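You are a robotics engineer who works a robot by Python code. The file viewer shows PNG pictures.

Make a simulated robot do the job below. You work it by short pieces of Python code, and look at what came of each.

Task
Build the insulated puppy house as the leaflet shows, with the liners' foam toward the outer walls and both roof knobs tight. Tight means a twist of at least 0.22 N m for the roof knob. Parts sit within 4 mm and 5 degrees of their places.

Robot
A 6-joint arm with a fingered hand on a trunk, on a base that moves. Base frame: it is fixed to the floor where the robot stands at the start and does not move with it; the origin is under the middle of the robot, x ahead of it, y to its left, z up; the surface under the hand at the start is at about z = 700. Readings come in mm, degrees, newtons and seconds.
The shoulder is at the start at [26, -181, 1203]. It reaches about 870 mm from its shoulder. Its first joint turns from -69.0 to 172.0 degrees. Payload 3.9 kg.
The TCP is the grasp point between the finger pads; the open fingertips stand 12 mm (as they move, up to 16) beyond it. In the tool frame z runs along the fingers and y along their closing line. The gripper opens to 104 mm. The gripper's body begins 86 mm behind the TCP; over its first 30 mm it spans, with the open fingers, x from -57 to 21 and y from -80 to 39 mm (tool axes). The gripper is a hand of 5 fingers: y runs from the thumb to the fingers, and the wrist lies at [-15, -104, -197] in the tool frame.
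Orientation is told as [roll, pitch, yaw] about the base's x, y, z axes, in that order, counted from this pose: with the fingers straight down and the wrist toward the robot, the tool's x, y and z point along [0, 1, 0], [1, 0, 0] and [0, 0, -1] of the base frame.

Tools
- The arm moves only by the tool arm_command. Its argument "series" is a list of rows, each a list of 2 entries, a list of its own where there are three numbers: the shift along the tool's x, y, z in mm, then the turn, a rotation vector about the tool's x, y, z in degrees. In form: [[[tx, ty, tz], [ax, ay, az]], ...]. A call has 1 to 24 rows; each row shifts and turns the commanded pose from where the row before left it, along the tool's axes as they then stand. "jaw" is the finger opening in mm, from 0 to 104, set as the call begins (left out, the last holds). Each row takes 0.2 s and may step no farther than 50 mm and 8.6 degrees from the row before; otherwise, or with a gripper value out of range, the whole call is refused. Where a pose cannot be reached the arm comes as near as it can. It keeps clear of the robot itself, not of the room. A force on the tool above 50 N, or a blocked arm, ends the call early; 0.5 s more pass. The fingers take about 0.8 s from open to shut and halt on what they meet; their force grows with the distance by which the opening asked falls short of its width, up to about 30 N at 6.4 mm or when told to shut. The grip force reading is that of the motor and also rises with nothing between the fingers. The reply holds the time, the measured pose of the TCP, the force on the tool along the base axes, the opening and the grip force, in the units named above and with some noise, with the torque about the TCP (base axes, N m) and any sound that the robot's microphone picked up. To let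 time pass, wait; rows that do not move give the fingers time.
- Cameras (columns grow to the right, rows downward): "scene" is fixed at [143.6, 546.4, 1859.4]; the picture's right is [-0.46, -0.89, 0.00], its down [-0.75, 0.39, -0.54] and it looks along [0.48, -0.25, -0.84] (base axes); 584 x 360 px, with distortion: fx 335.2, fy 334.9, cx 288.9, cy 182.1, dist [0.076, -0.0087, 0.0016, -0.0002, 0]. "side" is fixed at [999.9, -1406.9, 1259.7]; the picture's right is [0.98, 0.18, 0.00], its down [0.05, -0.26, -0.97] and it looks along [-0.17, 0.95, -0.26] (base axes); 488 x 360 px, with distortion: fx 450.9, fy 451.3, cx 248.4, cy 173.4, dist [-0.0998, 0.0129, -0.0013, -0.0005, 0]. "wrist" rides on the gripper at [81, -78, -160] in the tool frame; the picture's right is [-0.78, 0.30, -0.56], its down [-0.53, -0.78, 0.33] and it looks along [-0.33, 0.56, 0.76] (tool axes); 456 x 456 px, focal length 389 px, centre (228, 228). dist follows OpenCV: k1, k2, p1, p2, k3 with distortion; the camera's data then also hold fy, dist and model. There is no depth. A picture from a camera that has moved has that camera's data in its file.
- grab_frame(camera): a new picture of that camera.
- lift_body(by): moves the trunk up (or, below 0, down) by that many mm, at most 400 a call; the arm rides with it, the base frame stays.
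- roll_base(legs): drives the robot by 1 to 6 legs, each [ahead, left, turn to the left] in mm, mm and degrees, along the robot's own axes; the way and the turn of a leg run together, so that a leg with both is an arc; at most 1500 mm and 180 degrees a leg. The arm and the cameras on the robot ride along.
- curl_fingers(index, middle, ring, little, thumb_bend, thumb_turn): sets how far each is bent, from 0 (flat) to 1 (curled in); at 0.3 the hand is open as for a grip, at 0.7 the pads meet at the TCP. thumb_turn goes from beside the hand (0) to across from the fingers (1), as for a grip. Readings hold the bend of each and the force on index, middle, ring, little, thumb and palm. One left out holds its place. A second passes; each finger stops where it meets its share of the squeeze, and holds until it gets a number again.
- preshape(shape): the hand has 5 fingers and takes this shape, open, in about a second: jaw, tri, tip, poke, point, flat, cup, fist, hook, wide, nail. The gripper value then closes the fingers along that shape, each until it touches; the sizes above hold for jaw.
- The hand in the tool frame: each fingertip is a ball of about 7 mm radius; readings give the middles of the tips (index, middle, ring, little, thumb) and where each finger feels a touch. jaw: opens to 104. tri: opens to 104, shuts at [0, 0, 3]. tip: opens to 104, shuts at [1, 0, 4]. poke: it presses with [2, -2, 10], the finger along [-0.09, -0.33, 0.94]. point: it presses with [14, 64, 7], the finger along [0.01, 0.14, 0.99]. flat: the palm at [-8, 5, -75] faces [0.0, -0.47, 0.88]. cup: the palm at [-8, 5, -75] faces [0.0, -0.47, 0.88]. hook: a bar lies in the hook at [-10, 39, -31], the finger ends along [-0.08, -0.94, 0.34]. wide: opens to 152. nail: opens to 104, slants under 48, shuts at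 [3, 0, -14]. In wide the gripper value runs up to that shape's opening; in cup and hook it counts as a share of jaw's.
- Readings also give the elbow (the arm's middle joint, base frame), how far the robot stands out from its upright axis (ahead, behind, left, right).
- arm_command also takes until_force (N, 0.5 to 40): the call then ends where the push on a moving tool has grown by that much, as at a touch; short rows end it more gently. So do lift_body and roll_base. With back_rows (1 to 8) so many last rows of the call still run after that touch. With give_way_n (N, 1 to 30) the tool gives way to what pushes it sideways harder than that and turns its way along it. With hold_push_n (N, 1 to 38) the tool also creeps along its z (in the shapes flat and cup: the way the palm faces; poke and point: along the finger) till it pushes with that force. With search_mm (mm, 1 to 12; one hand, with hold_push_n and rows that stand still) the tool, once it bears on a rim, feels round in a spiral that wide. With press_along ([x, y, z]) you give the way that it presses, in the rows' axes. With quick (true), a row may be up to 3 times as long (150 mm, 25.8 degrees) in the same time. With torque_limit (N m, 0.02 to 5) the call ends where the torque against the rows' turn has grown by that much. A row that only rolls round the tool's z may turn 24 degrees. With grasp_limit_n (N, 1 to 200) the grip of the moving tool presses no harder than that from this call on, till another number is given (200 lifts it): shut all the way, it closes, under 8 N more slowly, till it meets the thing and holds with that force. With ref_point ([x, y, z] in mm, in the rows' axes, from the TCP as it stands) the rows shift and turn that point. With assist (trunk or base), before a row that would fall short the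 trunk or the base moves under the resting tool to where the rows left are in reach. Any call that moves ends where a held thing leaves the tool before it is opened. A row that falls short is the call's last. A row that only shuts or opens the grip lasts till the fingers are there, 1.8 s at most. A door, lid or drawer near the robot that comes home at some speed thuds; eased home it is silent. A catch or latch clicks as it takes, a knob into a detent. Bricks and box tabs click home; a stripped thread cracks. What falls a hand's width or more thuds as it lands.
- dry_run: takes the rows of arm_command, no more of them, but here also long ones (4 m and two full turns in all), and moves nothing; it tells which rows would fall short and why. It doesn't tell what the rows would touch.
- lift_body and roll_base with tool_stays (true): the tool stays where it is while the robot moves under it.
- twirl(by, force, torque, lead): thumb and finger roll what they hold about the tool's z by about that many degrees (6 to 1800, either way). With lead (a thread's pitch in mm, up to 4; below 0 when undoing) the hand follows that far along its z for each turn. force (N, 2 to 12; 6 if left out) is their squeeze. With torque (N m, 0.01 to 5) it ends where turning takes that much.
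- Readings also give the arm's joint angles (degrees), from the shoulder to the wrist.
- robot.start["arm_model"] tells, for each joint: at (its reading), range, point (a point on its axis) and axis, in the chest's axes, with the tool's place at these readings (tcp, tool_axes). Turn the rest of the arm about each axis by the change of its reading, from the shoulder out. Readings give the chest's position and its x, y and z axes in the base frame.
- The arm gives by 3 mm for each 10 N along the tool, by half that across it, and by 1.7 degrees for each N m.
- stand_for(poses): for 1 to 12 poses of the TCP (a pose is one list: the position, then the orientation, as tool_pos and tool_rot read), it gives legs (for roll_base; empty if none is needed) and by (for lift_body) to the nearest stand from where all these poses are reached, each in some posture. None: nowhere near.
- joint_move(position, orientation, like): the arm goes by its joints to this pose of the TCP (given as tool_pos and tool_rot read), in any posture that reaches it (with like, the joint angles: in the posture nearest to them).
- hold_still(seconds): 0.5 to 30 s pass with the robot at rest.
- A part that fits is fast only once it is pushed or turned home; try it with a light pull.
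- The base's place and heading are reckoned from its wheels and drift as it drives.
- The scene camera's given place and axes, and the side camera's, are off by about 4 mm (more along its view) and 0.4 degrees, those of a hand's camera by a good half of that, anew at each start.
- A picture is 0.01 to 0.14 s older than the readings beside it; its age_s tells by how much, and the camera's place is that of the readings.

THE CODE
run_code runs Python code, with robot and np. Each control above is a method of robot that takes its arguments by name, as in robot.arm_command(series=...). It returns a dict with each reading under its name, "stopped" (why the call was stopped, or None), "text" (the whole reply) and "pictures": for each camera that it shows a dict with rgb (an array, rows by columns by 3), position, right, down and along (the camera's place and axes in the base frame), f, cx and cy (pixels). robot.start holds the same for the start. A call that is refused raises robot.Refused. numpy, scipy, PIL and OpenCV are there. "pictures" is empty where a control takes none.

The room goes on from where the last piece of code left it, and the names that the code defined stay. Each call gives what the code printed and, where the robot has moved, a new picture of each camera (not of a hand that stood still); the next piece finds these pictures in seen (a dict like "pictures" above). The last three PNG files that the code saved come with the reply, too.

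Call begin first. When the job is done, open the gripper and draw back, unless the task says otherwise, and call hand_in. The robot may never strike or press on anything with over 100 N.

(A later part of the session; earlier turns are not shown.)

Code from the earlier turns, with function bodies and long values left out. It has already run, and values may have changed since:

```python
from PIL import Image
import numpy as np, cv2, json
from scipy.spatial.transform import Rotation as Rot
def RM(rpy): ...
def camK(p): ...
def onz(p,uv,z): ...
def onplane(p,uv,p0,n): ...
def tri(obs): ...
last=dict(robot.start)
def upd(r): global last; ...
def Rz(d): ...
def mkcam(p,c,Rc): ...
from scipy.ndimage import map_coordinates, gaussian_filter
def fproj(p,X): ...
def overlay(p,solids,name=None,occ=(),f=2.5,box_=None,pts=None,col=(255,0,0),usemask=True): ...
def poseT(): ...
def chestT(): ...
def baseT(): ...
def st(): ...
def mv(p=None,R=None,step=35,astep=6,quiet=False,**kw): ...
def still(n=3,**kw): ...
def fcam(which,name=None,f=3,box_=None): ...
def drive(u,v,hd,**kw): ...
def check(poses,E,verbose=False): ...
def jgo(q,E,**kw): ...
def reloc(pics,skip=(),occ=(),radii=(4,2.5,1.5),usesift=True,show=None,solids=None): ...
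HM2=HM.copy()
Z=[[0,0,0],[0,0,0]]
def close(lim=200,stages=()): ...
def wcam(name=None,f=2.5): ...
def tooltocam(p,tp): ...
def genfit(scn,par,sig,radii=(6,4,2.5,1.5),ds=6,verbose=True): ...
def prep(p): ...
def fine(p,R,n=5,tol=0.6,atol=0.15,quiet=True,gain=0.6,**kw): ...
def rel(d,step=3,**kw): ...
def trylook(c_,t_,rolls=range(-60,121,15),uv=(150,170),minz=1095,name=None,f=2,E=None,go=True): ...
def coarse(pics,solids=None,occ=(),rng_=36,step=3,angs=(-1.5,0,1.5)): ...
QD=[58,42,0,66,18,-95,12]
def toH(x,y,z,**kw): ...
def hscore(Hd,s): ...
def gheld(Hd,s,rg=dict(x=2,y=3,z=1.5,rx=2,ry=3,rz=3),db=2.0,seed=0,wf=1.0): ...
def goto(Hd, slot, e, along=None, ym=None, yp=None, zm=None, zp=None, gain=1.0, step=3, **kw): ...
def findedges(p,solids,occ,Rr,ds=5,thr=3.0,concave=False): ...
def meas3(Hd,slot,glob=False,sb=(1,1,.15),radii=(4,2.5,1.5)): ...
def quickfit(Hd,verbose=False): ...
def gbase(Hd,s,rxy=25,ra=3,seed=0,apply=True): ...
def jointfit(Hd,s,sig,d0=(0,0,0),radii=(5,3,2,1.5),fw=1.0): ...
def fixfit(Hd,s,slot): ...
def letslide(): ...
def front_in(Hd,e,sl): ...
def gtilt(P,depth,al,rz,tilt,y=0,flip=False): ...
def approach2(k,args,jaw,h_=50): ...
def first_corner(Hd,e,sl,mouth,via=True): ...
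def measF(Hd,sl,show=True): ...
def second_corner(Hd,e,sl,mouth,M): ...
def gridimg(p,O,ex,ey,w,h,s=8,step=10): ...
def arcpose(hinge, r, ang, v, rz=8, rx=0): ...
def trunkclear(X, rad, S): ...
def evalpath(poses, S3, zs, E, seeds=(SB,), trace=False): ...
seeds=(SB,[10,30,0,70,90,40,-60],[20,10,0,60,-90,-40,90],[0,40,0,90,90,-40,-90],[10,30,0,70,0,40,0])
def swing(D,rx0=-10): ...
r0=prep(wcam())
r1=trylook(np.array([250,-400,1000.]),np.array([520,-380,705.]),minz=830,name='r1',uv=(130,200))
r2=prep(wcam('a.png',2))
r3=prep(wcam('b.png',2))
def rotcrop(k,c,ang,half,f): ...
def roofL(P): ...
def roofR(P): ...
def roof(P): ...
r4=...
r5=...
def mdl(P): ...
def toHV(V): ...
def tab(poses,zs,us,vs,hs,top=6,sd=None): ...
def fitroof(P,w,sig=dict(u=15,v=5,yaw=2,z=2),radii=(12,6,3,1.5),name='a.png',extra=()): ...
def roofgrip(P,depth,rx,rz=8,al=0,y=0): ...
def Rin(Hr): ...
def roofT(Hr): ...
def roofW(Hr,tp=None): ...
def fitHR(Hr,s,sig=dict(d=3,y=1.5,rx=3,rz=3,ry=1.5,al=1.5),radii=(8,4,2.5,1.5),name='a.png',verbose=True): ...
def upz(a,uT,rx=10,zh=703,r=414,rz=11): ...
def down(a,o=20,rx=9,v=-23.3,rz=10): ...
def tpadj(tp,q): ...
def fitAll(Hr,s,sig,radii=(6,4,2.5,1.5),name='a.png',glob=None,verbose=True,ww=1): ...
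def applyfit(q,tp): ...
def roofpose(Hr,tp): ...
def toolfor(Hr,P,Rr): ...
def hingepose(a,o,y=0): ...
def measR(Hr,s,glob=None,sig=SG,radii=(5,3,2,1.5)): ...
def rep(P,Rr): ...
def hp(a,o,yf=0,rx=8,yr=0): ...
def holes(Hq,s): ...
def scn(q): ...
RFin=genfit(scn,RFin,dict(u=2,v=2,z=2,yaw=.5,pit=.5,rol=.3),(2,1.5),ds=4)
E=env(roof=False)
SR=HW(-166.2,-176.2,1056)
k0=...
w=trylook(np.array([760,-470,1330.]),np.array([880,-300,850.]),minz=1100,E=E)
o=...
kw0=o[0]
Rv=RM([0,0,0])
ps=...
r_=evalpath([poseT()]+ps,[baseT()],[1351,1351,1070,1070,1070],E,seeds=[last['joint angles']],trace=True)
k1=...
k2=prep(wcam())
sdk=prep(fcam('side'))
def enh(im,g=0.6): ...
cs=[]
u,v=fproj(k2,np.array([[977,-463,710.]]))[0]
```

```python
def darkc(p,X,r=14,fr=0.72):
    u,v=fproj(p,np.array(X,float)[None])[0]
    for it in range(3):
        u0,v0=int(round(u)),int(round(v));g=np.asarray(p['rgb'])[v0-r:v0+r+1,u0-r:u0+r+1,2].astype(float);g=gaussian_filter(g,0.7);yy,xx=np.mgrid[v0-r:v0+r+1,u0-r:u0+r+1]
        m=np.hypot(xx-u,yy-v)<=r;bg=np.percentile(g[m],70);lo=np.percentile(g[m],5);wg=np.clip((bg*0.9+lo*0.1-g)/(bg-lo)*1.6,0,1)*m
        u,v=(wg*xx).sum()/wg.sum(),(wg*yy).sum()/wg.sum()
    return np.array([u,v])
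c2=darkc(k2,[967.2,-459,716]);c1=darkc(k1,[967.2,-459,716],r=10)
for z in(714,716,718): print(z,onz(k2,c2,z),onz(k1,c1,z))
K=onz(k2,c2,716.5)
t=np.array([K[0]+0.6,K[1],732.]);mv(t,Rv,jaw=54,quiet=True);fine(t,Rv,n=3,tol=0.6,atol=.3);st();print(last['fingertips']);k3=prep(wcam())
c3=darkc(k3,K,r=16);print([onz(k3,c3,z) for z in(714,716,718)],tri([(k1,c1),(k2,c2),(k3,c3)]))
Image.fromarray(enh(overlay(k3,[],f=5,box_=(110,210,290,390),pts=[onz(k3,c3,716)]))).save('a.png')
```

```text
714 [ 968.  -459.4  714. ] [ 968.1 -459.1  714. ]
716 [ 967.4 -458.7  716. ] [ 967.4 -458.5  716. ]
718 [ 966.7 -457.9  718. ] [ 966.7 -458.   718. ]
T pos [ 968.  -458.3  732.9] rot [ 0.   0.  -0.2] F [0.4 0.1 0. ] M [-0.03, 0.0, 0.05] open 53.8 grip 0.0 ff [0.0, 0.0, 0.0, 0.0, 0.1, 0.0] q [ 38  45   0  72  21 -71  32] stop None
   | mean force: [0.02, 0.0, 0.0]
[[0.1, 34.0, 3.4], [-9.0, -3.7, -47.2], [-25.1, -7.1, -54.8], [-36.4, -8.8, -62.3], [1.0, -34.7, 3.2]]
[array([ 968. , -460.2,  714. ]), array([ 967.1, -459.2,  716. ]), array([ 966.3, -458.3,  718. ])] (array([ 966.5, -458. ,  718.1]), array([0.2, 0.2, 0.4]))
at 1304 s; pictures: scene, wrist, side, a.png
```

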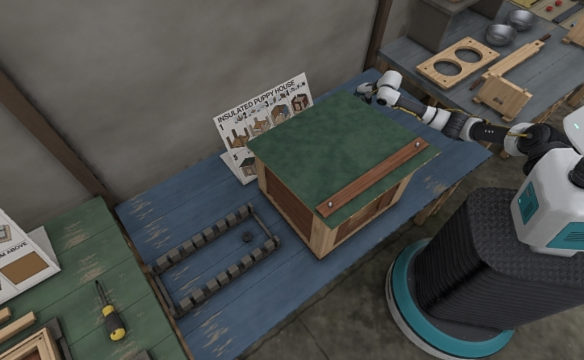

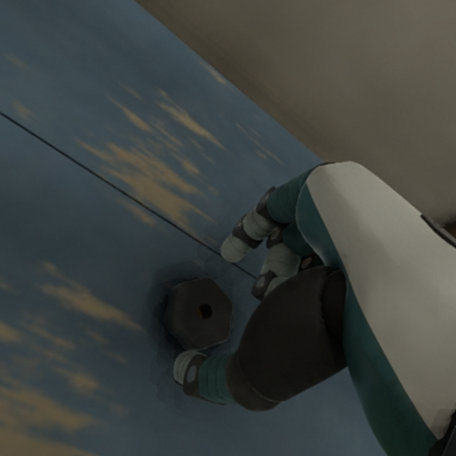

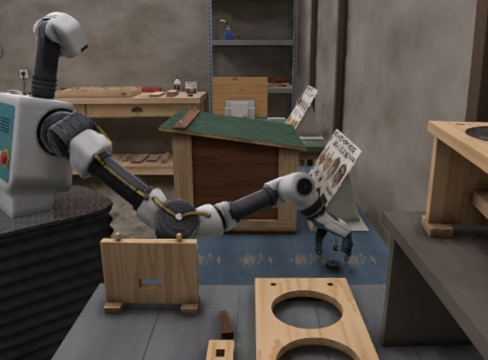

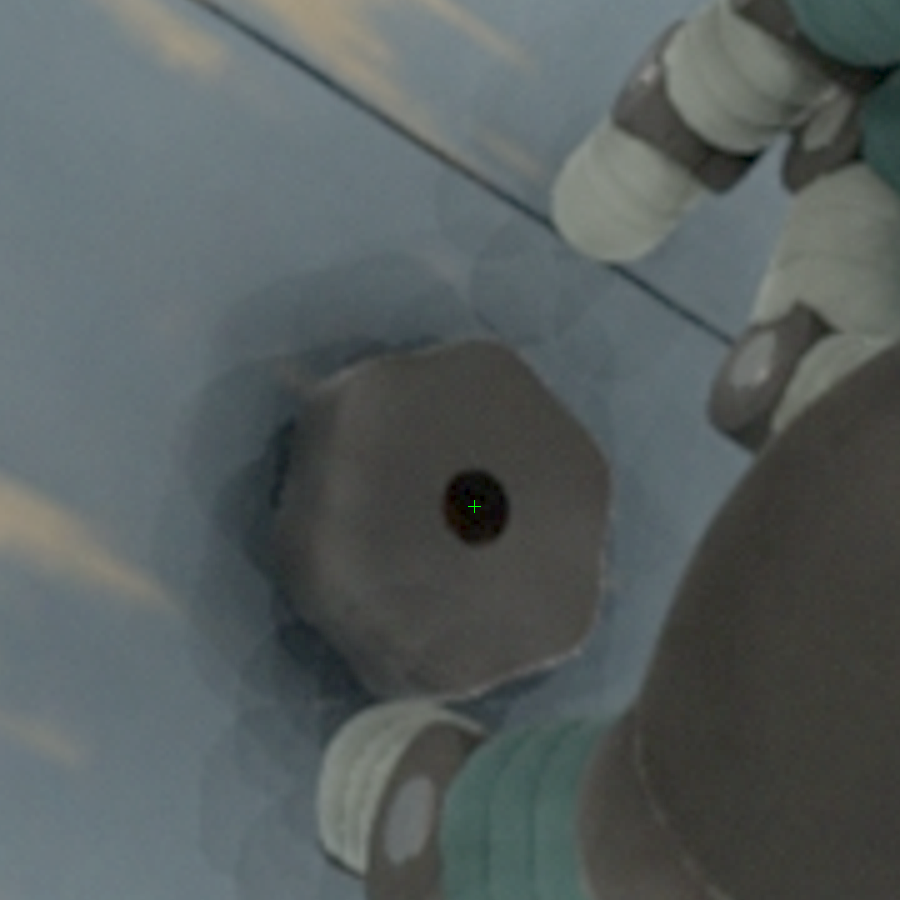

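```python
K=np.array([966.5,-458.0,718.1]);p,R=poseT()
mv([K[0]+0.3,K[1]-0.4,709],Rv,step=1.5,until_force=1.5);zt=poseT()[0][2]
t=np.array([K[0]+0.3,K[1]-0.4,max(zt+1.5,716.3)]);fine(t,Rv,n=3,tol=0.6,atol=.3);st()
upd(robot.arm_command(series=[Z]*2,jaw=46));close(7)
k4=prep(wcam());Image.fromarray(enh(overlay(k4,[],f=5,box_=(120,200,300,380)))).save('a.png')
```

```text
T pos [ 967.2 -458.9  711.6] rot [0.1 0.1 0.1] F [0.9 0.2 0.4] M [-0.02, -0.04, 0.03] open 53.8 grip 0.0 ff [1.0, 0.1, 0.1, 0.1, 0.1, 0.0] q [ 37  44   0  70  21 -68  32] stop stopped in row 16: the force on the tool changed by as much as was asked; the commanded pose now lies on the row's line, as far along as the tool got
   | touch: [[2.9, 37.2, 11.4], -, -, -, -]
   | stopped in row 16: the force on the tool changed by as much as was asked; the commanded pose now lies on the row's line, as far along as the tool got
T pos [ 967.  -457.9  717.8] rot [0.1 0.1 0.1] F [-0.7  0.   0.3] M [-0.02, 0.0, 0.0] open 55.0 grip 0.2 ff [0.0, 0.0, 0.0, 0.0, 0.0, 0.0] q [ 38  44   0  70  21 -69  32] stop None
   | mean force: [-0.01, 0.19, 0.07]
T pos [ 966.9 -457.9  717.5] rot [0.1 0.1 0.1] F [-0.5 -0.3 -0.3] M [-0.03, 0.01, -0.01] open 36.1 grip 6.5 ff [6.1, 0.0, 0.0, 0.0, 6.1, 0.0] q [ 38  44   0  70  21 -69  32] stop None
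   | mean force: [0.01, 0.0, 0.06]
   | touch: [[-0.3, 18.0, 4.0], -, -, -, [-0.7, -18.9, 3.0]]
[[0.2, 23.0, 4.1], [-9.7, -2.3, -56.6], [-25.3, -7.7, -63.6], [-36.1, -7.2, -69.5], [-0.7, -24.9, 2.8]]
at 1313 s; pictures: scene, wrist, side, a.png
```

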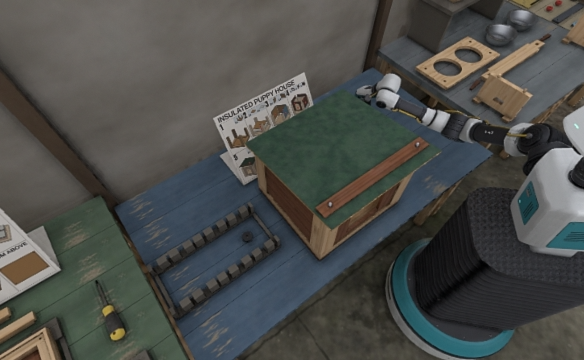

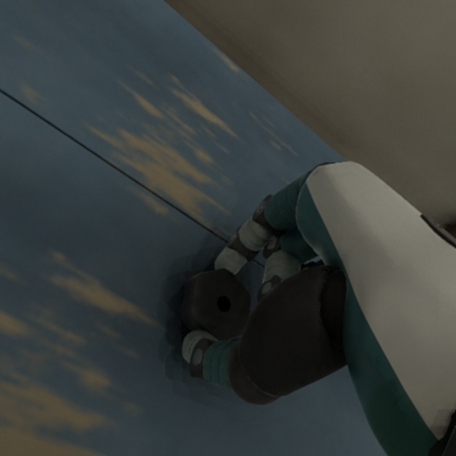

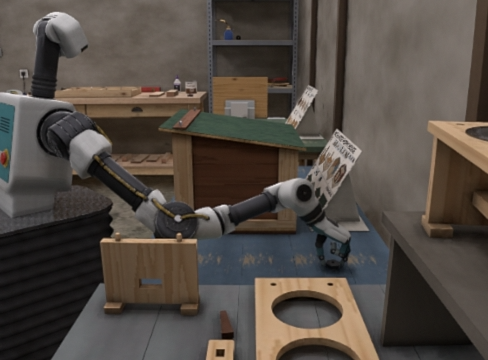

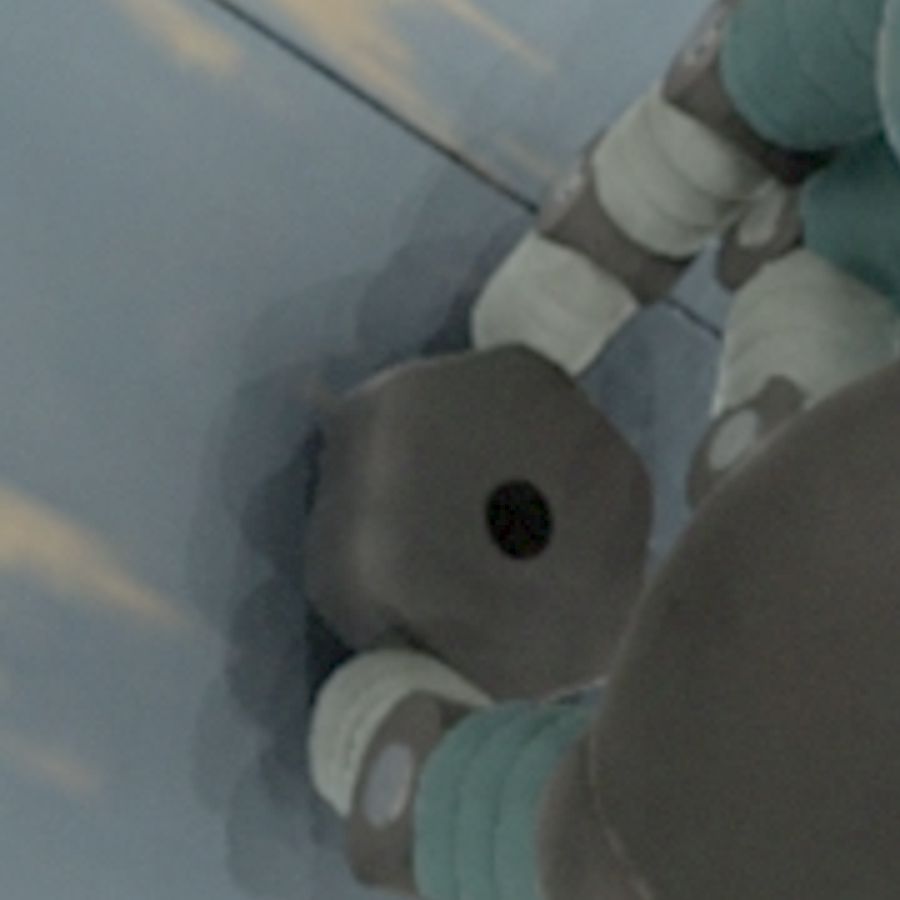

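```python
def intool(p,tp,uv,zt):
    P,R=tp;X=onplane(p,uv,P+R@np.array([0,0,zt]),R[:,2]);return R.T@(X-P)
tp=poseT();c4=darkc(k4,K,r=16);ztop=tp[0][2]-718.1;print(c4,intool(k4,tp,c4,ztop),ztop)
upd(robot.arm_command(series=[Z]*3,jaw=0,grasp_limit_n=12))
rel([0,0,40],step=6);k5=prep(wcam());tp=poseT();c5=darkc(k5,tp[0]-[0,0,ztop],r=16);print(c5,intool(k5,tp,c5,ztop));st();print(last['fingertips'])
Image.fromarray(enh(overlay(k5,[],f=5,box_=(120,200,300,380)))).save('a.png')
sdk=fcam('side');Image.fromarray(enh(gridimg(sdk,[tp[0][0]-45,tp[0][1],tp[0][2]+30],[1,0,0],[0,0,-1],90,70,s=10))).save('b.png')
```

```text
[223.2 303.4] [-0.4  0.5 -0.6] -0.6000000000000227
H [ 267.7 -434.6  758. ] rot [0.1 0.1 0.1] F [ 0.1 -0.3 -0.1] M [0.01, -0.03, 0.01] op 32.1 ff [10.6, 0.0, 0.0, 0.0, 10.7, 0.0] 
[222.9 303.7] [-2.1 -1.8 -0.6]
T pos [ 966.6 -457.2  758. ] rot [0.1 0.1 0.1] F [0.4 0.6 0. ] M [0.01, -0.03, 0.01] open 32.1 grip 12.0 ff [10.6, 0.0, 0.0, 0.0, 10.7, 0.0] q [ 39  47   0  74  23 -74  32] stop None
   | mean force: [0.07, -0.25, -0.11]
   | touch: [[-0.2, 17.7, 4.9], -, -, -, [0.0, -18.5, 3.0]]
[[0.2, 23.0, 4.1], [-9.2, -3.0, -59.1], [-24.4, -5.0, -66.4], [-37.1, -4.2, -70.9], [-0.7, -24.9, 2.8]]
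at 1316 s; pictures: scene, wrist, side, a.png, b.png
```

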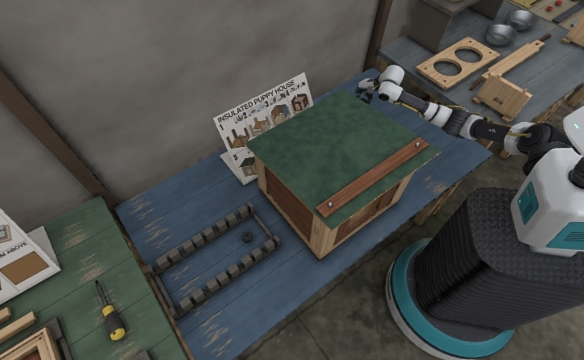

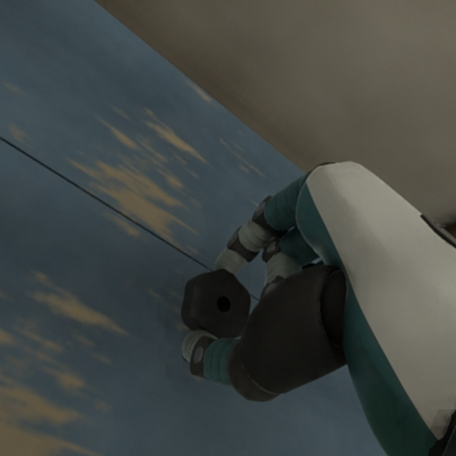

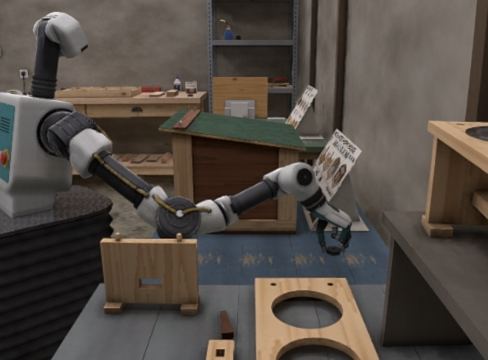

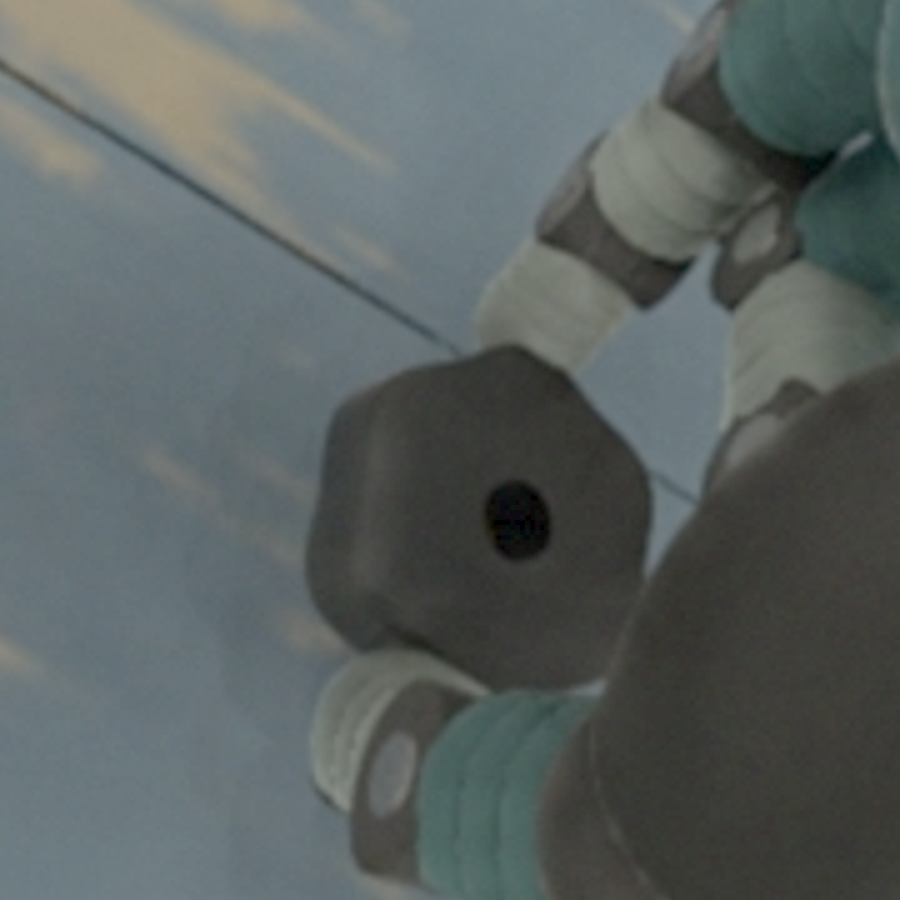

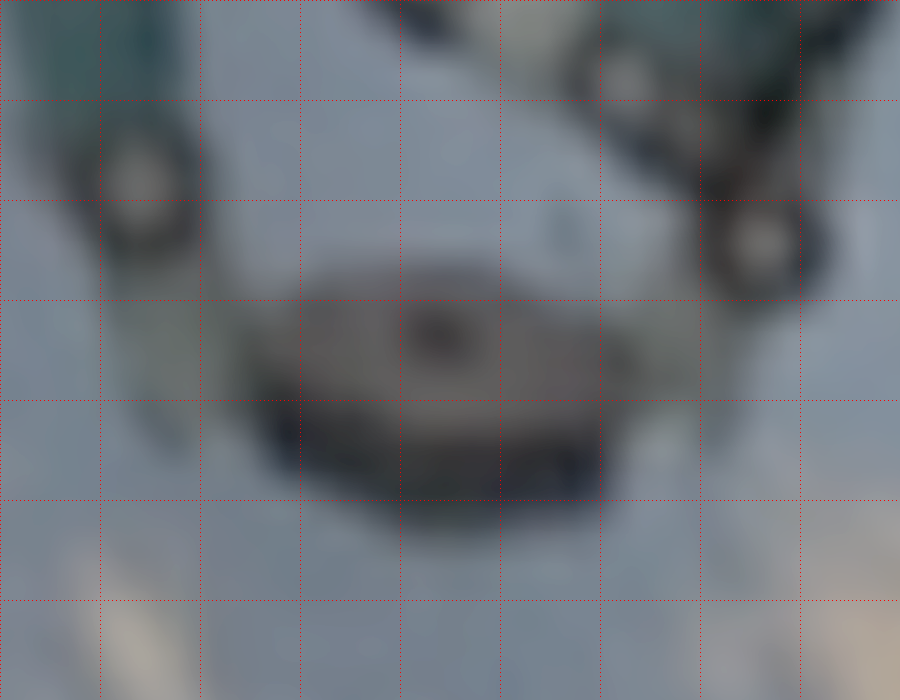

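```python
for z in (1351,1280):
  for y0,y1 in ((60,-60),(45,-45),(30,-70),(70,-30)):
    print(z,y0,y1,end=' ');tab([(SR+[0,0,70],Rv),(SR+[0,0,15],Rz(y0)@Rv),(SR+[0,0,15],Rv),(SR+[0,0,15],Rz(y1)@Rv)],z,range(-400,-99,40),range(-500,201,50),range(15,76,15),top=4,sd=[seeds[0]])
```

```text
1351 60 -60 [((-160, 50, 15), 21, 46), ((-160, 0, 15), 20, 46), ((-160, -50, 15), 20, 46), ((-160, 100, 15), 18, 46)] n ok 39
1351 45 -45 [((-120, 200, 15), 25, 46), ((-160, -50, 15), 23, 46), ((-160, 50, 15), 24, 46), ((-160, 0, 15), 23, 46)] n ok 74
1351 30 -70 [((-160, 200, 15), 27, 46), ((-160, 150, 15), 23, 46), ((-200, 150, 30), 22, 46), ((-160, 100, 15), 21, 46)] n ok 33
1351 70 -30 [((-160, 50, 30), 22, 46), ((-200, -50, 30), 23, 46), ((-200, -250, 30), 23, 46), ((-200, -350, 45), 24, 46)] n ok 73
1280 60 -60 [((-200, -50, 15), 20, 46), ((-240, -100, 30), 18, 46), ((-240, -50, 30), 18, 46), ((-280, -100, 45), 17, 46)] n ok 31
1280 45 -45 [((-200, 50, 15), 22, 46), ((-280, -200, 45), 22, 46), ((-240, 50, 30), 22, 46), ((-240, -150, 30), 21, 46)] n ok 64
1280 30 -70 [((-240, 50, 30), 19, 46), ((-160, 200, 15), 19, 46), ((-240, 100, 30), 18, 46), ((-240, 0, 30), 17, 46)] n ok 27
1280 70 -30 [((-280, -350, 60), 22, 46), ((-200, -400, 45), 20, 46), ((-240, -350, 45), 20, 46), ((-240, -300, 45), 19, 46)] n ok 58
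at 1316 s; pictures: none, as the robot has not moved
```

```python
for S in [(-220,-60,30),(-240,-80,30),(-200,-40,25)]:
    print(S,evalpath([(SR+[0,0,70],Rv),(SR+[0,0,15],Rz(55)@Rv),(SR+[0,0,15],Rv),(SR+[0,0,15],Rz(-55)@Rv)],[S],[1351]*4,E,seeds=[seeds[0]]))
mv([955,-463,850.],Rv,quiet=True);upd(robot.lift_body(by=float(1350-chestT()[0][2])));st();print(chestT()[0])
if jgo(QD,E):
    drive(-215,-60,30);upd(robot.hold_still(seconds=0.5));st()
```

```text
(-220, -60, 30) (array([21.6]), array([21.6]), array([45.7]))
(-240, -80, 30) (array([19.8]), array([19.8]), array([45.7]))
(-200, -40, 25) (array([21.2]), array([21.2]), array([45.7]))
T pos [ 955.2 -464.3 1125.8] rot [-0.2 -0.1  0.1] F [ 0.8 -0.1 -0.7] M [0.0, 0.0, -0.02] open 32.1 grip 11.7 ff [10.6, 0.0, 0.0, 0.0, 10.7, 0.0] q [ 46  41   0  66  14 -82  24] stop None
   | touch: [[0.1, 18.6, 4.4], -, -, -, [-0.4, -19.1, 2.8]]
   | out of reach, approached as far as the arm can: row 1
[ 127.8 -417.6 1349. ]
check: margin 20 err 0.0 clear 214 ('wall', 14) qend [ 58.  42.   0.  66.  18. -95.  12.]
T pos [ 936.9 -458.5 1219.7] rot [0.2 2.8 8.7] F [0.6 0.4 0.7] M [-0.02, 0.0, 0.03] open 32.0 grip 12.0 ff [10.9, 0.1, 0.0, 0.1, 10.9, 0.0] q [ 58  42   0  67  18 -95  13] stop None
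   | touch: [[0.2, 19.5, 3.3], -, -, -, [-1.3, -18.7, 2.8]]
T pos [ 555.4 -308.  1220.2] rot [ 0.1  2.9 -5. ] F [ 0.1 -0.  -0.6] M [0.01, 0.03, 0.04] open 32.0 grip 12.3 ff [10.7, 0.0, 0.1, 0.1, 10.7, 0.0] q [ 57  43   0  69  20 -96  14] stop None
   | touch: [[0.6, 19.2, 3.9], -, -, -, [-0.5, -18.7, 3.6]]
base [-206.9  -56.5   30.5]
T pos [ 555.7 -307.5 1220.1] rot [ 0.1  2.9 -5. ] F [-0.1  0.  -0.3] M [-0.01, 0.0, -0.03] open 32.2 grip 12.0 ff [10.8, 0.0, 0.0, 0.0, 10.9, 0.0] q [ 57  43   0  69  20 -96  14] stop None
   | mean force: [0.12, 0.02, 0.03]
   | touch: [[0.2, 19.2, 3.9], -, -, -, [-0.7, -18.6, 2.9]]
at 1327 s; pictures: scene, wrist, side
```

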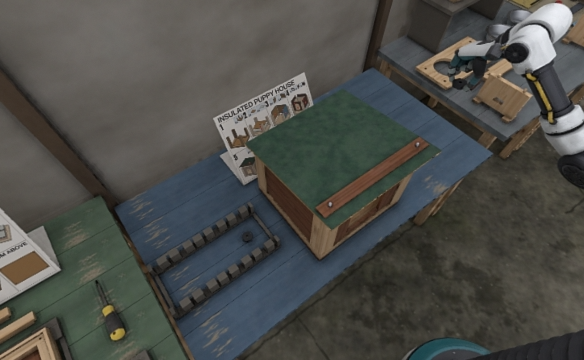

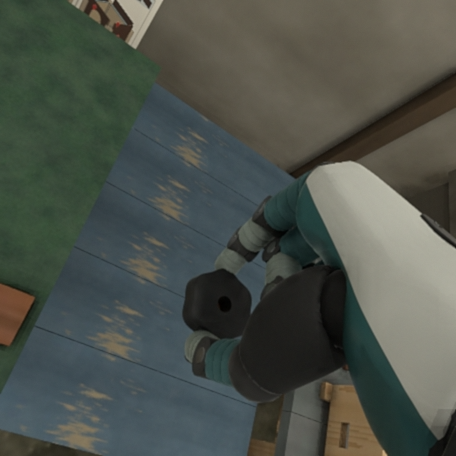

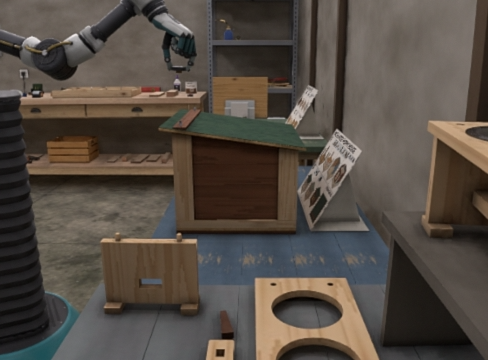

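```python
R45=Rz(45)@Rv
t=(np.array([SR[0]-10,SR[1]-10,1165.]),R45)
if check([t],E):
    mv(*t,quiet=True);upd(robot.hold_still(seconds=0.6));w=prep(wcam());m=HM2.copy();cv2.circle(m,(217,303),42,0,-1);w['mask']=m;KM=m
    o=coarse([w],rng_=24,step=3,angs=(0,));o=reloc(o,show='a.png',usesift=False);s0=o[0];st()
```

```text
check: margin 19 err 0.0 clear 140 ('stud-1', 14) qend [ 46.  45.   0.  79.  53. -93. -19.]
coarse [(646, [-3.0, -3.0, 0.0]), (628, [-3.0, 0.0, 0.0])] median 168
x=-1.73(0.5) y=0.55(1.1) a=0.04(0.1)
  n/med: [(266, 0.13)]
base [-211.6  -58.9   30.5]
T pos [ 515.7 -210.9 1166.2] rot [ 0.1 -0.1 44.8] F [ 0.2 -0.1 -0.5] M [-0.02, 0.01, -0.03] open 32.0 grip 12.0 ff [10.9, 0.0, 0.1, 0.0, 10.9, 0.1] q [ 46  46   0  80  53 -93 -18] stop None
   | mean force: [-0.35, -0.09, -0.25]
   | touch: [[-0.8, 18.8, 3.7], -, -, -, [-0.2, -19.4, 2.4]]
at 1330 s; pictures: scene, wrist, side, a.png
```

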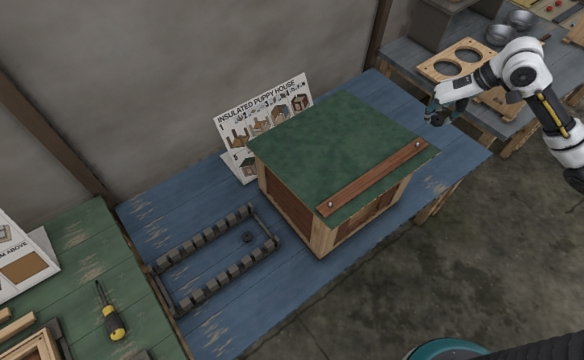

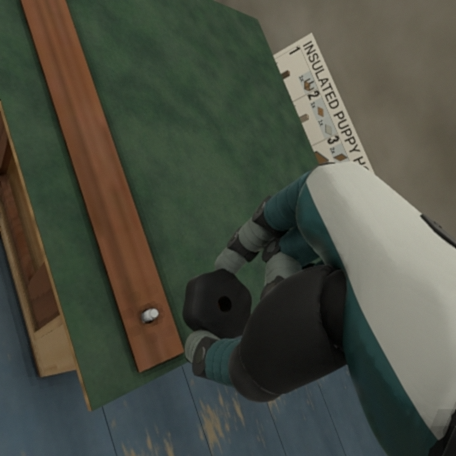

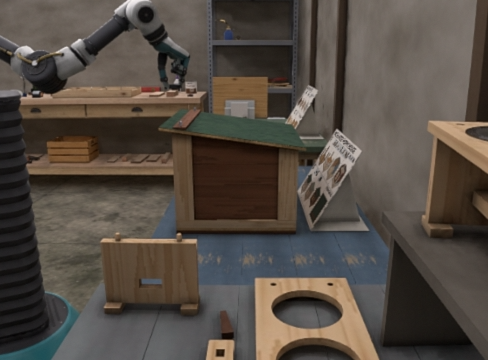

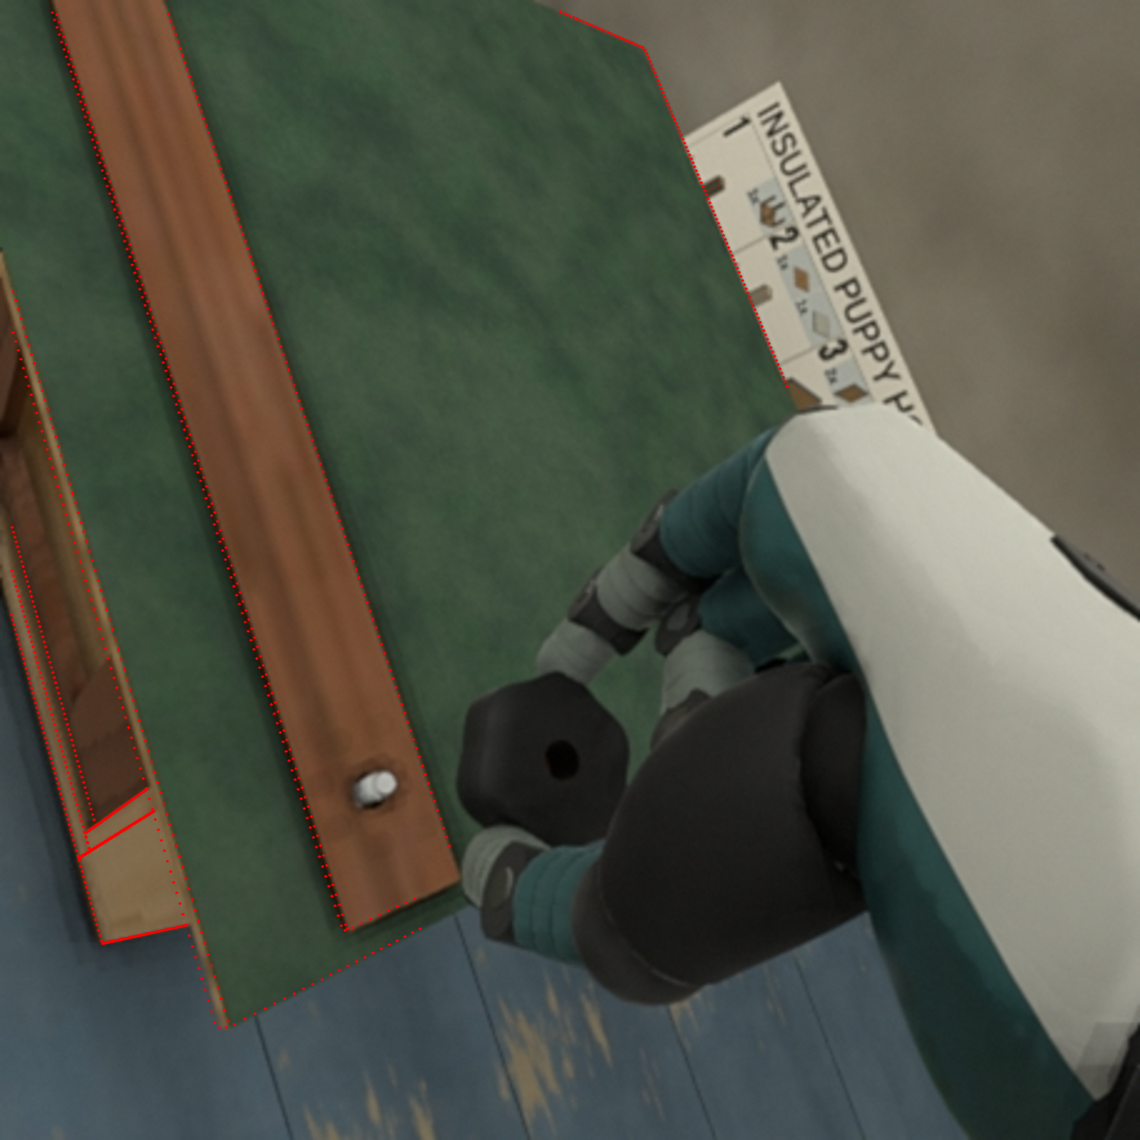

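```python
shots=[]
for yaw in (-35,45):
    t=(np.array([SR[0],SR[1],1112.]),Rz(yaw)@Rv)
    if not check([t],E): break
    mv(*t,quiet=True);upd(robot.hold_still(seconds=0.7));w=prep(wcam());shots.append((w,poseT()));st()
cs=[]
for w,tp in shots:
    u,v=fproj(w,SR[None])[0];print(u,v);cs.append(overlay(w,[],f=12,box_=(int(u)-30,int(v)-25,int(u)+20,int(v)+25),pts=[SR]))
Image.fromarray(np.hstack(cs)).save('a.png')
```

```text
check: margin 19 err 0.0 clear 87 ('stud-1', 14) qend [ 46.  23.   0.  72. -13. -96.  48.]
T pos [ 531.7 -200.8 1109.7] rot [ -0.   -0.3 -34.6] F [ 0.2  0.5 -0.6] M [0.0, 0.0, 0.0] open 32.1 grip 12.3 ff [10.8, 0.0, 0.0, 0.1, 10.7, 0.1] q [ 46  23   0  72 -13 -95  48] stop None
   | mean force: [-0.15, 0.01, 0.1]
   | touch: [[-0.2, 19.1, 3.6], -, -, -, [-0.7, -18.8, 2.4]]
check: margin 20 err 0.0 clear 84 ('stud-1', 14) qend [ 44.  41.   0.  72.  49. -87. -24.]
T pos [ 532.1 -199.8 1114.2] rot [ 0.2  0.  44.6] F [ 0.8  0.9 -0.1] M [-0.02, -0.01, -0.02] open 31.9 grip 11.9 ff [10.4, 0.1, 0.1, 0.0, 10.5, 0.0] q [ 44  41   0  73  49 -87 -23] stop None
   | mean force: [0.31, 0.12, -0.59]
   | touch: [[0.0, 18.8, 4.4], -, -, -, [0.1, -19.3, 3.1]]
170.88000382670188 319.12353269948346
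169.44744106964234 320.7110860180683
at 1338 s; pictures: scene, wrist, side, a.png
```

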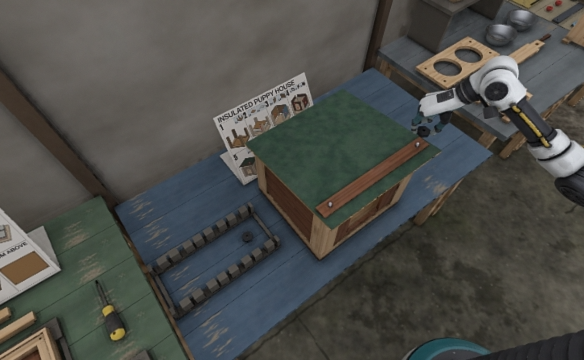

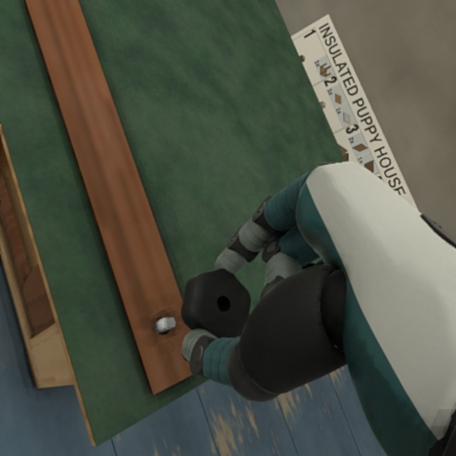

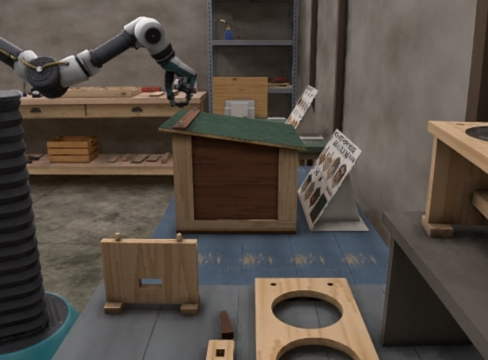

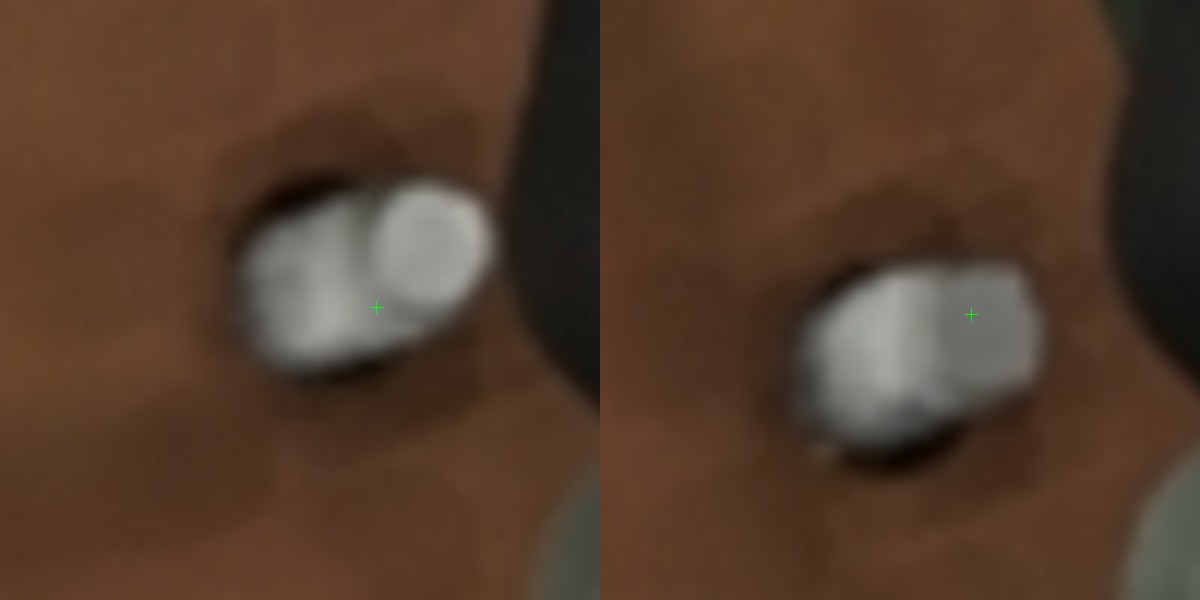

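```python
for w in (k3,k4,k5,shots[0][0],shots[1][0]):
    c=tooltocam(w,w['tool']);print(c['position'].round(2),np.round(c['along'],4),w['tool'][0])
px=[(175.5,313.75),(170.6,321.8)]
print(tri([(shots[0][0],px[0]),(shots[1][0],px[1])]))
CT=tooltocam(k5,k5['tool'])
for (w,tp),uv in zip(shots,px):
    ck=darkc(w,tp[0],r=16);print('knob',ck,[onz(CT,ck,z).round(2) for z in(-1,0,1)])
    print('stud',[onz(CT,uv,w['tool'][0][2]-z).round(2) for z in(1055,1057,1059)],[onz(w,uv,z).round(1) for z in(1055,1057,1059)])
```

```text
[  85.4  -79.8 -165.6] [-0.3  0.6  0.8] [ 968.  -458.3  732.9]
[  84.7  -79.  -164.4] [-0.3  0.6  0.8] [ 966.9 -457.9  717.5]
[  82.7  -80.4 -163.3] [-0.3  0.6  0.8] [ 966.6 -457.2  758. ]
[  84.1  -79.1 -165.2] [-0.3  0.6  0.8] [ 531.7 -200.8 1109.7]
[  83.7  -79.2 -163.9] [-0.3  0.6  0.8] [ 532.1 -199.8 1114.2]
(array([ 533.3, -202.3, 1057.1]), array([1.6, 1.6]))
knob [222.  304.6] [array([-1.6, -2.7, -1. ]), array([-2.1, -2.2,  0. ]), array([-2.6, -1.7,  1. ])]
stud [array([-2. ,  2.5, 54.7]), array([-1.2,  1.8, 52.7]), array([-0.4,  1. , 50.7])] [array([ 534.7, -204.7, 1055. ]), array([ 534.5, -203.6, 1057. ]), array([ 534.3, -202.6, 1059. ])]
knob [223.2 303.5] [array([-2. , -1.9, -1. ]), array([-2.5, -1.4,  0. ]), array([-3. , -0.9,  1. ])]
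stud [array([-2.7, -1.8, 59.2]), array([-1.9, -2.5, 57.2]), array([-1.2, -3.2, 55.2])] [array([ 532.8, -201.4, 1055. ]), array([ 531.8, -201.3, 1057. ]), array([ 530.8, -201.3, 1059. ])]
at 1338 s; pictures: none, as the robot has not moved
```

```python
cs_=[tooltocam(w,w['tool']) for w in (k1,k2,k3,k4,k5,shots[0][0],shots[1][0],k0,r0,r1,r2,r3,r4,r5)]
print(np.mean([c['position'] for c in cs_],0),np.std([c['position'] for c in cs_],0))
CT=mkcam(k5,np.mean([c['position'] for c in cs_],0),Rot.from_matrix([camK(c)[2] for c in cs_]).mean().as_matrix())
def camW(w,tp):
    K,_,Rc,c=camK(CT);q=mkcam(w,tp[0]+tp[1]@c,Rc@tp[1].T);q['mask']=KM;return prep(q)
def locroof(w,tp,name=None):
    pw=camW(w,tp);V0=roof(RFin)[:2]
    def scn(q): return [(pw,[(V-SR)@Rz(q['a']).T+SR+[q['x'],q['y'],q['z']] for V in V0],[],1)]
    q=genfit(scn,dict(x=0,y=0,z=0,a=0),dict(x=3,y=3,z=0.5,a=.3),(8,4,2,1.5),ds=2)
    if name: overlay(pw,scn(q)[0][1],name,f=2)
    return np.array([q['x'],q['y'],q['z']]),pw
w,tp=shots[1];d1,pw=locroof(w,tp);S1=onz(pw,px[1],1057+d1[2]);print('stud',S1,'rel roof',S1-d1)
w,tp=shots[0];d0,pw=locroof(w,tp);S0=onz(pw,px[0],1057+d0[2]);print('stud',S0,'rel roof',S0-d0)
hole=onz(CT,(223.2,303.5),-0.6);print('hole in tool',hole)
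upd(robot.arm_command(series=[Z]*2,jaw=0,grasp_limit_n=20))
t=S1-R45@np.r_[hole[:2],0];t[2]=1080;mv(t,R45,step=8,quiet=True);still(3);w=prep(wcam());tp=poseT();d2,pw=locroof(w,tp,'a.png')
ck=darkc(w,tp[0],r=16);hole=onz(CT,ck,-0.6);print(ck,hole)
Hb=tp[0]+tp[1]@np.r_[hole[:2],16.8];print('hole bottom',Hb,'stud',S1-d1+d2,S0-d0+d2)
```

```text
[  84.   -79.3 -164.7] [1.1 0.7 0.8]
x=-0.07(0.0) y=-0.65(0.1) z=1.75(0.1) a=0.05(0.0)
  n/med: [(534, 0.15)]
stud [ 531.2 -201.1 1058.7] rel roof [ 531.3 -200.4 1057. ]
x=2.19(0.1) y=-4.34(0.2) z=-1.07(0.3) a=-0.08(0.0)
  n/med: [(283, 0.13)]
stud [ 534.6 -203.7 1055.9] rel roof [ 532.4 -199.4 1057. ]
hole in tool [-1.6  0.1 -0.6]
T pos [ 530.5 -200.4 1077.7] rot [-0.1  0.1 45.2] F [-0.3  0.2 -0.9] M [-0.01, 0.02, 0.01] open 30.2 grip 19.8 ff [18.6, 0.0, 0.1, 0.0, 18.6, 0.1] q [ 41  41   0  72  49 -83 -25] stop None
   | mean force: [0.27, -0.08, -0.3]
   | touch: [[-0.1, 18.9, 3.6], -, -, -, [-1.3, -18.8, 2.5]]
x=-0.08(0.0) y=-1.77(0.1) z=0.02(0.1) a=0.04(0.0)
  n/med: [(458, 0.12)]
[224.2 304. ] [-2.2  0.1 -0.6]
hole bottom [ 532.2 -201.8 1060.9] stud [ 531.2 -202.2 1057. ] [ 532.3 -201.2 1057. ]
at 1341 s; pictures: scene, wrist, side, a.png
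```

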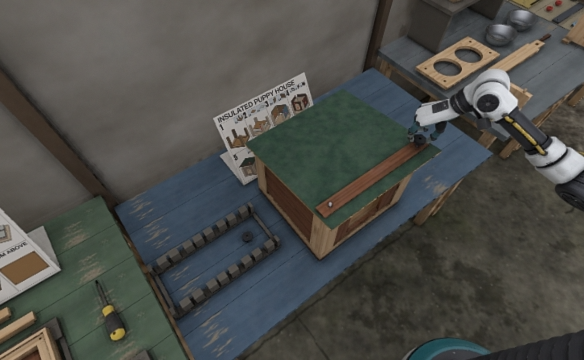

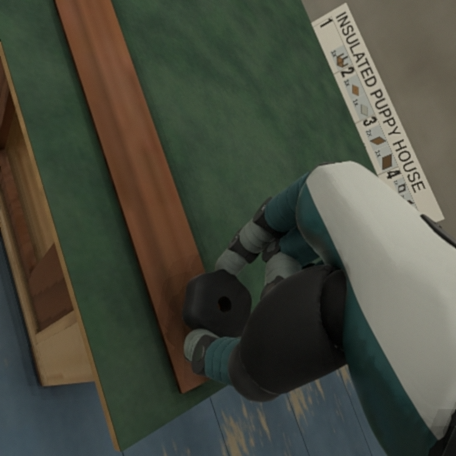

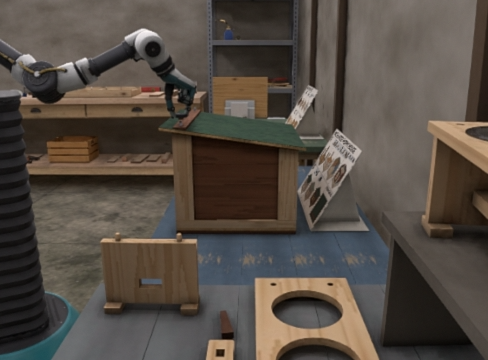

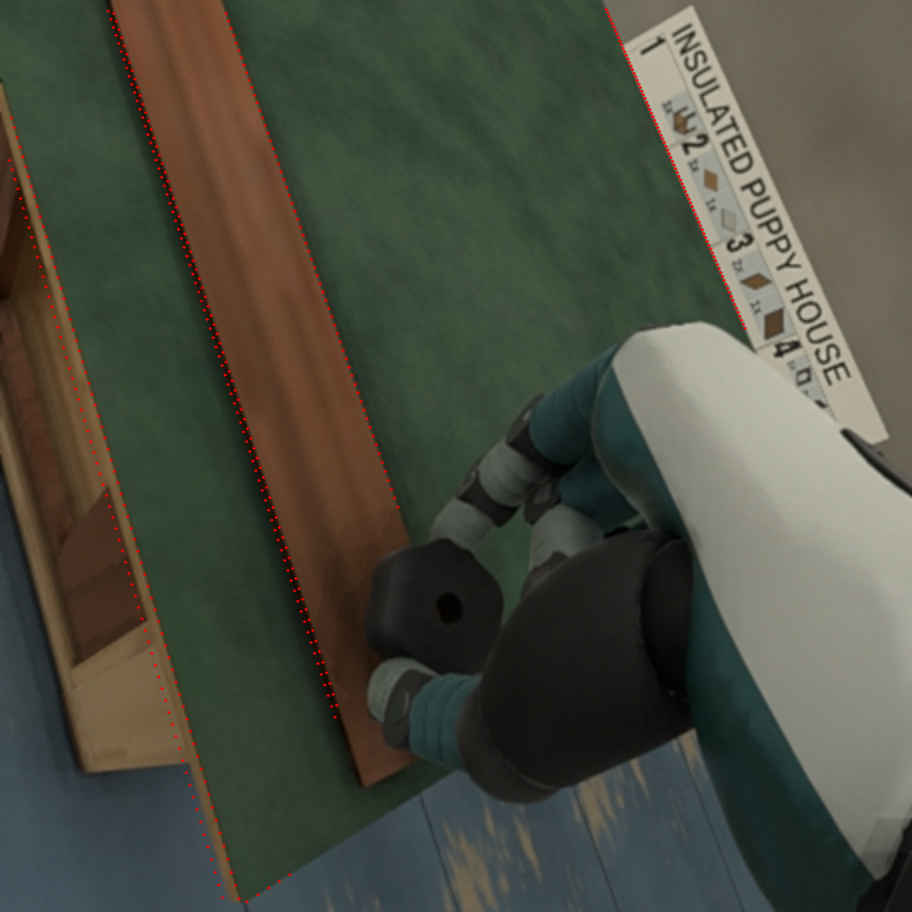

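```python
F=rel([-0.3,0,-14],step=0.8,until_force=2.5);print(poseT()[0]);print(last['text'])
sdk=fcam('side');p=poseT()[0];Image.fromarray(enh(gridimg(sdk,[p[0]-45,p[1],1100],[1,0,0],[0,0,-1],90,80,s=9))).save('b.png')
```

```text
H [-168.7 -176.  1065.2] rot [-0.1  0.1 45.2] F [-2.1  0.7 -0.9] M [-0.0, -0.01, 0.02] op 29.7 ff [18.7, 0.0, 0.0, 0.1, 20.8, 0.0] stopped in row 21: the force on the tool
[ 529.3 -200.2 1065.2]
time_s: 1345.9
tool_pos: [514.4, -180.2, 1065.2]
tool_rot: [-0.1, 0.1, 46.9]
wrist_force: [-0.7, -0.6, -1.1]
mean force: [-2.09, 0.59, -0.9]
moment: [0.0, -0.01, 0.02]
opening: 29.7
grasp_force: 19.5
shape: tip
bend: [0.58, 1.0, 1.0, 1.0, 0.58, 1.0]
finger forces: [18.7, 0.0, 0.0, 0.1, 20.8, 0.0]
fingertips: [[-0.3, 22.1, 4.0], [-9.2, -3.0, -59.1], [-24.4, -5.0, -66.4], [-37.1, -4.2, -70.9], [-1.1, -24.3, 3.5]]
touch: [[-0.5, 19.0, 3.8], -, -, -, [-0.6, -18.8, 3.4]]
joint angles: [39.5, 40.5, 0.0, 71.7, 49.6, -81.0, -25.4]
elbow: [141.2, -290.8, 1179.5]
joints allow a turn about the tool's z of: [130.0, -30.0]
trunk travel left (down, up): [-457.0, 0.0]
robot x, y, heading: [-230.3, -60.5, 32.2]
stands out: [613.0, 309.0, 284.0, 586.0]
chest position: [-247.2, -75.7, 1354.1]
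chest axes: [[0.8451, 0.5346, -0.007], [-0.5346, 0.8451, 0.0039], [0.008, 0.0005, 1.0]]
stopped in row 21: the force on the tool changed by as much as was asked; the commanded pose now lies on the row's line, as far along as the tool got
at 1346 s; pictures: scene, wrist, side, b.png
```

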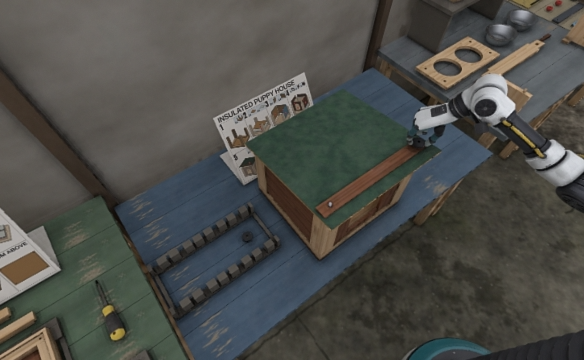

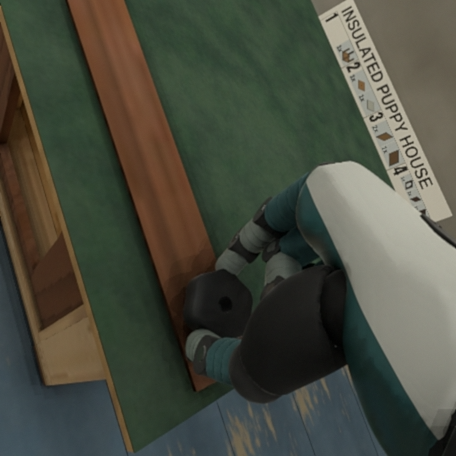

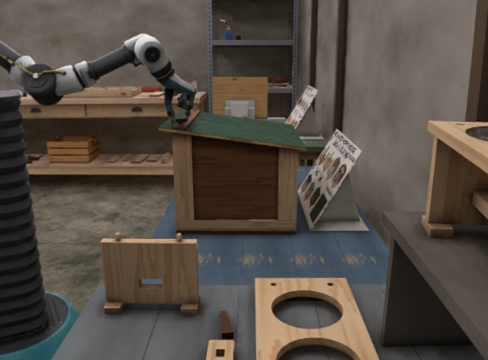

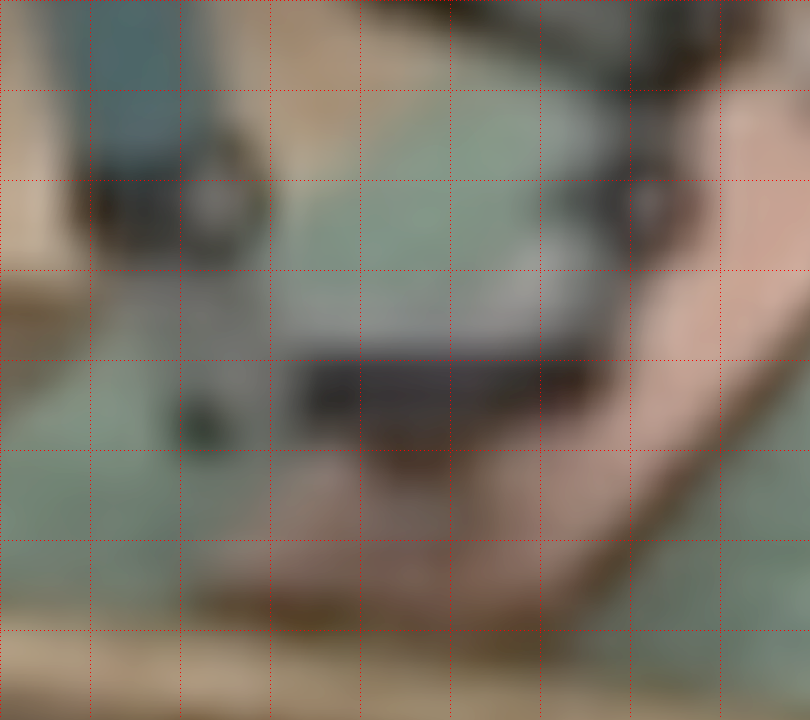

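```python
def sh():
    st();print('   ',[l for l in last['text'].split('\n') if l.startswith('joints allow')])
r=upd(robot.arm_command(series=[Z]*8,hold_push_n=4,give_way_n=1.5));sh()
w=prep(wcam());Image.fromarray(enh(overlay(w,[],f=5,box_=(120,200,300,380)))).save('a.png')
```

```text
T pos [ 529.5 -200.3 1064.8] rot [-0.2 -0.1 45.3] F [-1.9  0.2  4.1] M [0.02, -0.01, -0.02] open 29.7 grip 20.0 ff [18.9, 0.0, 0.1, 0.0, 20.2, 0.1] q [ 40  40   0  71  50 -81 -26] stop None
   | mean force: [-0.87, -0.87, 3.63]
   | touch: [[-1.1, 19.0, 4.1], -, -, -, [-1.2, -19.3, 2.7]]
    ["joints allow a turn about the tool's z of: [130.0, -30.0]"]
at 1348 s; pictures: scene, wrist, side, a.png
```

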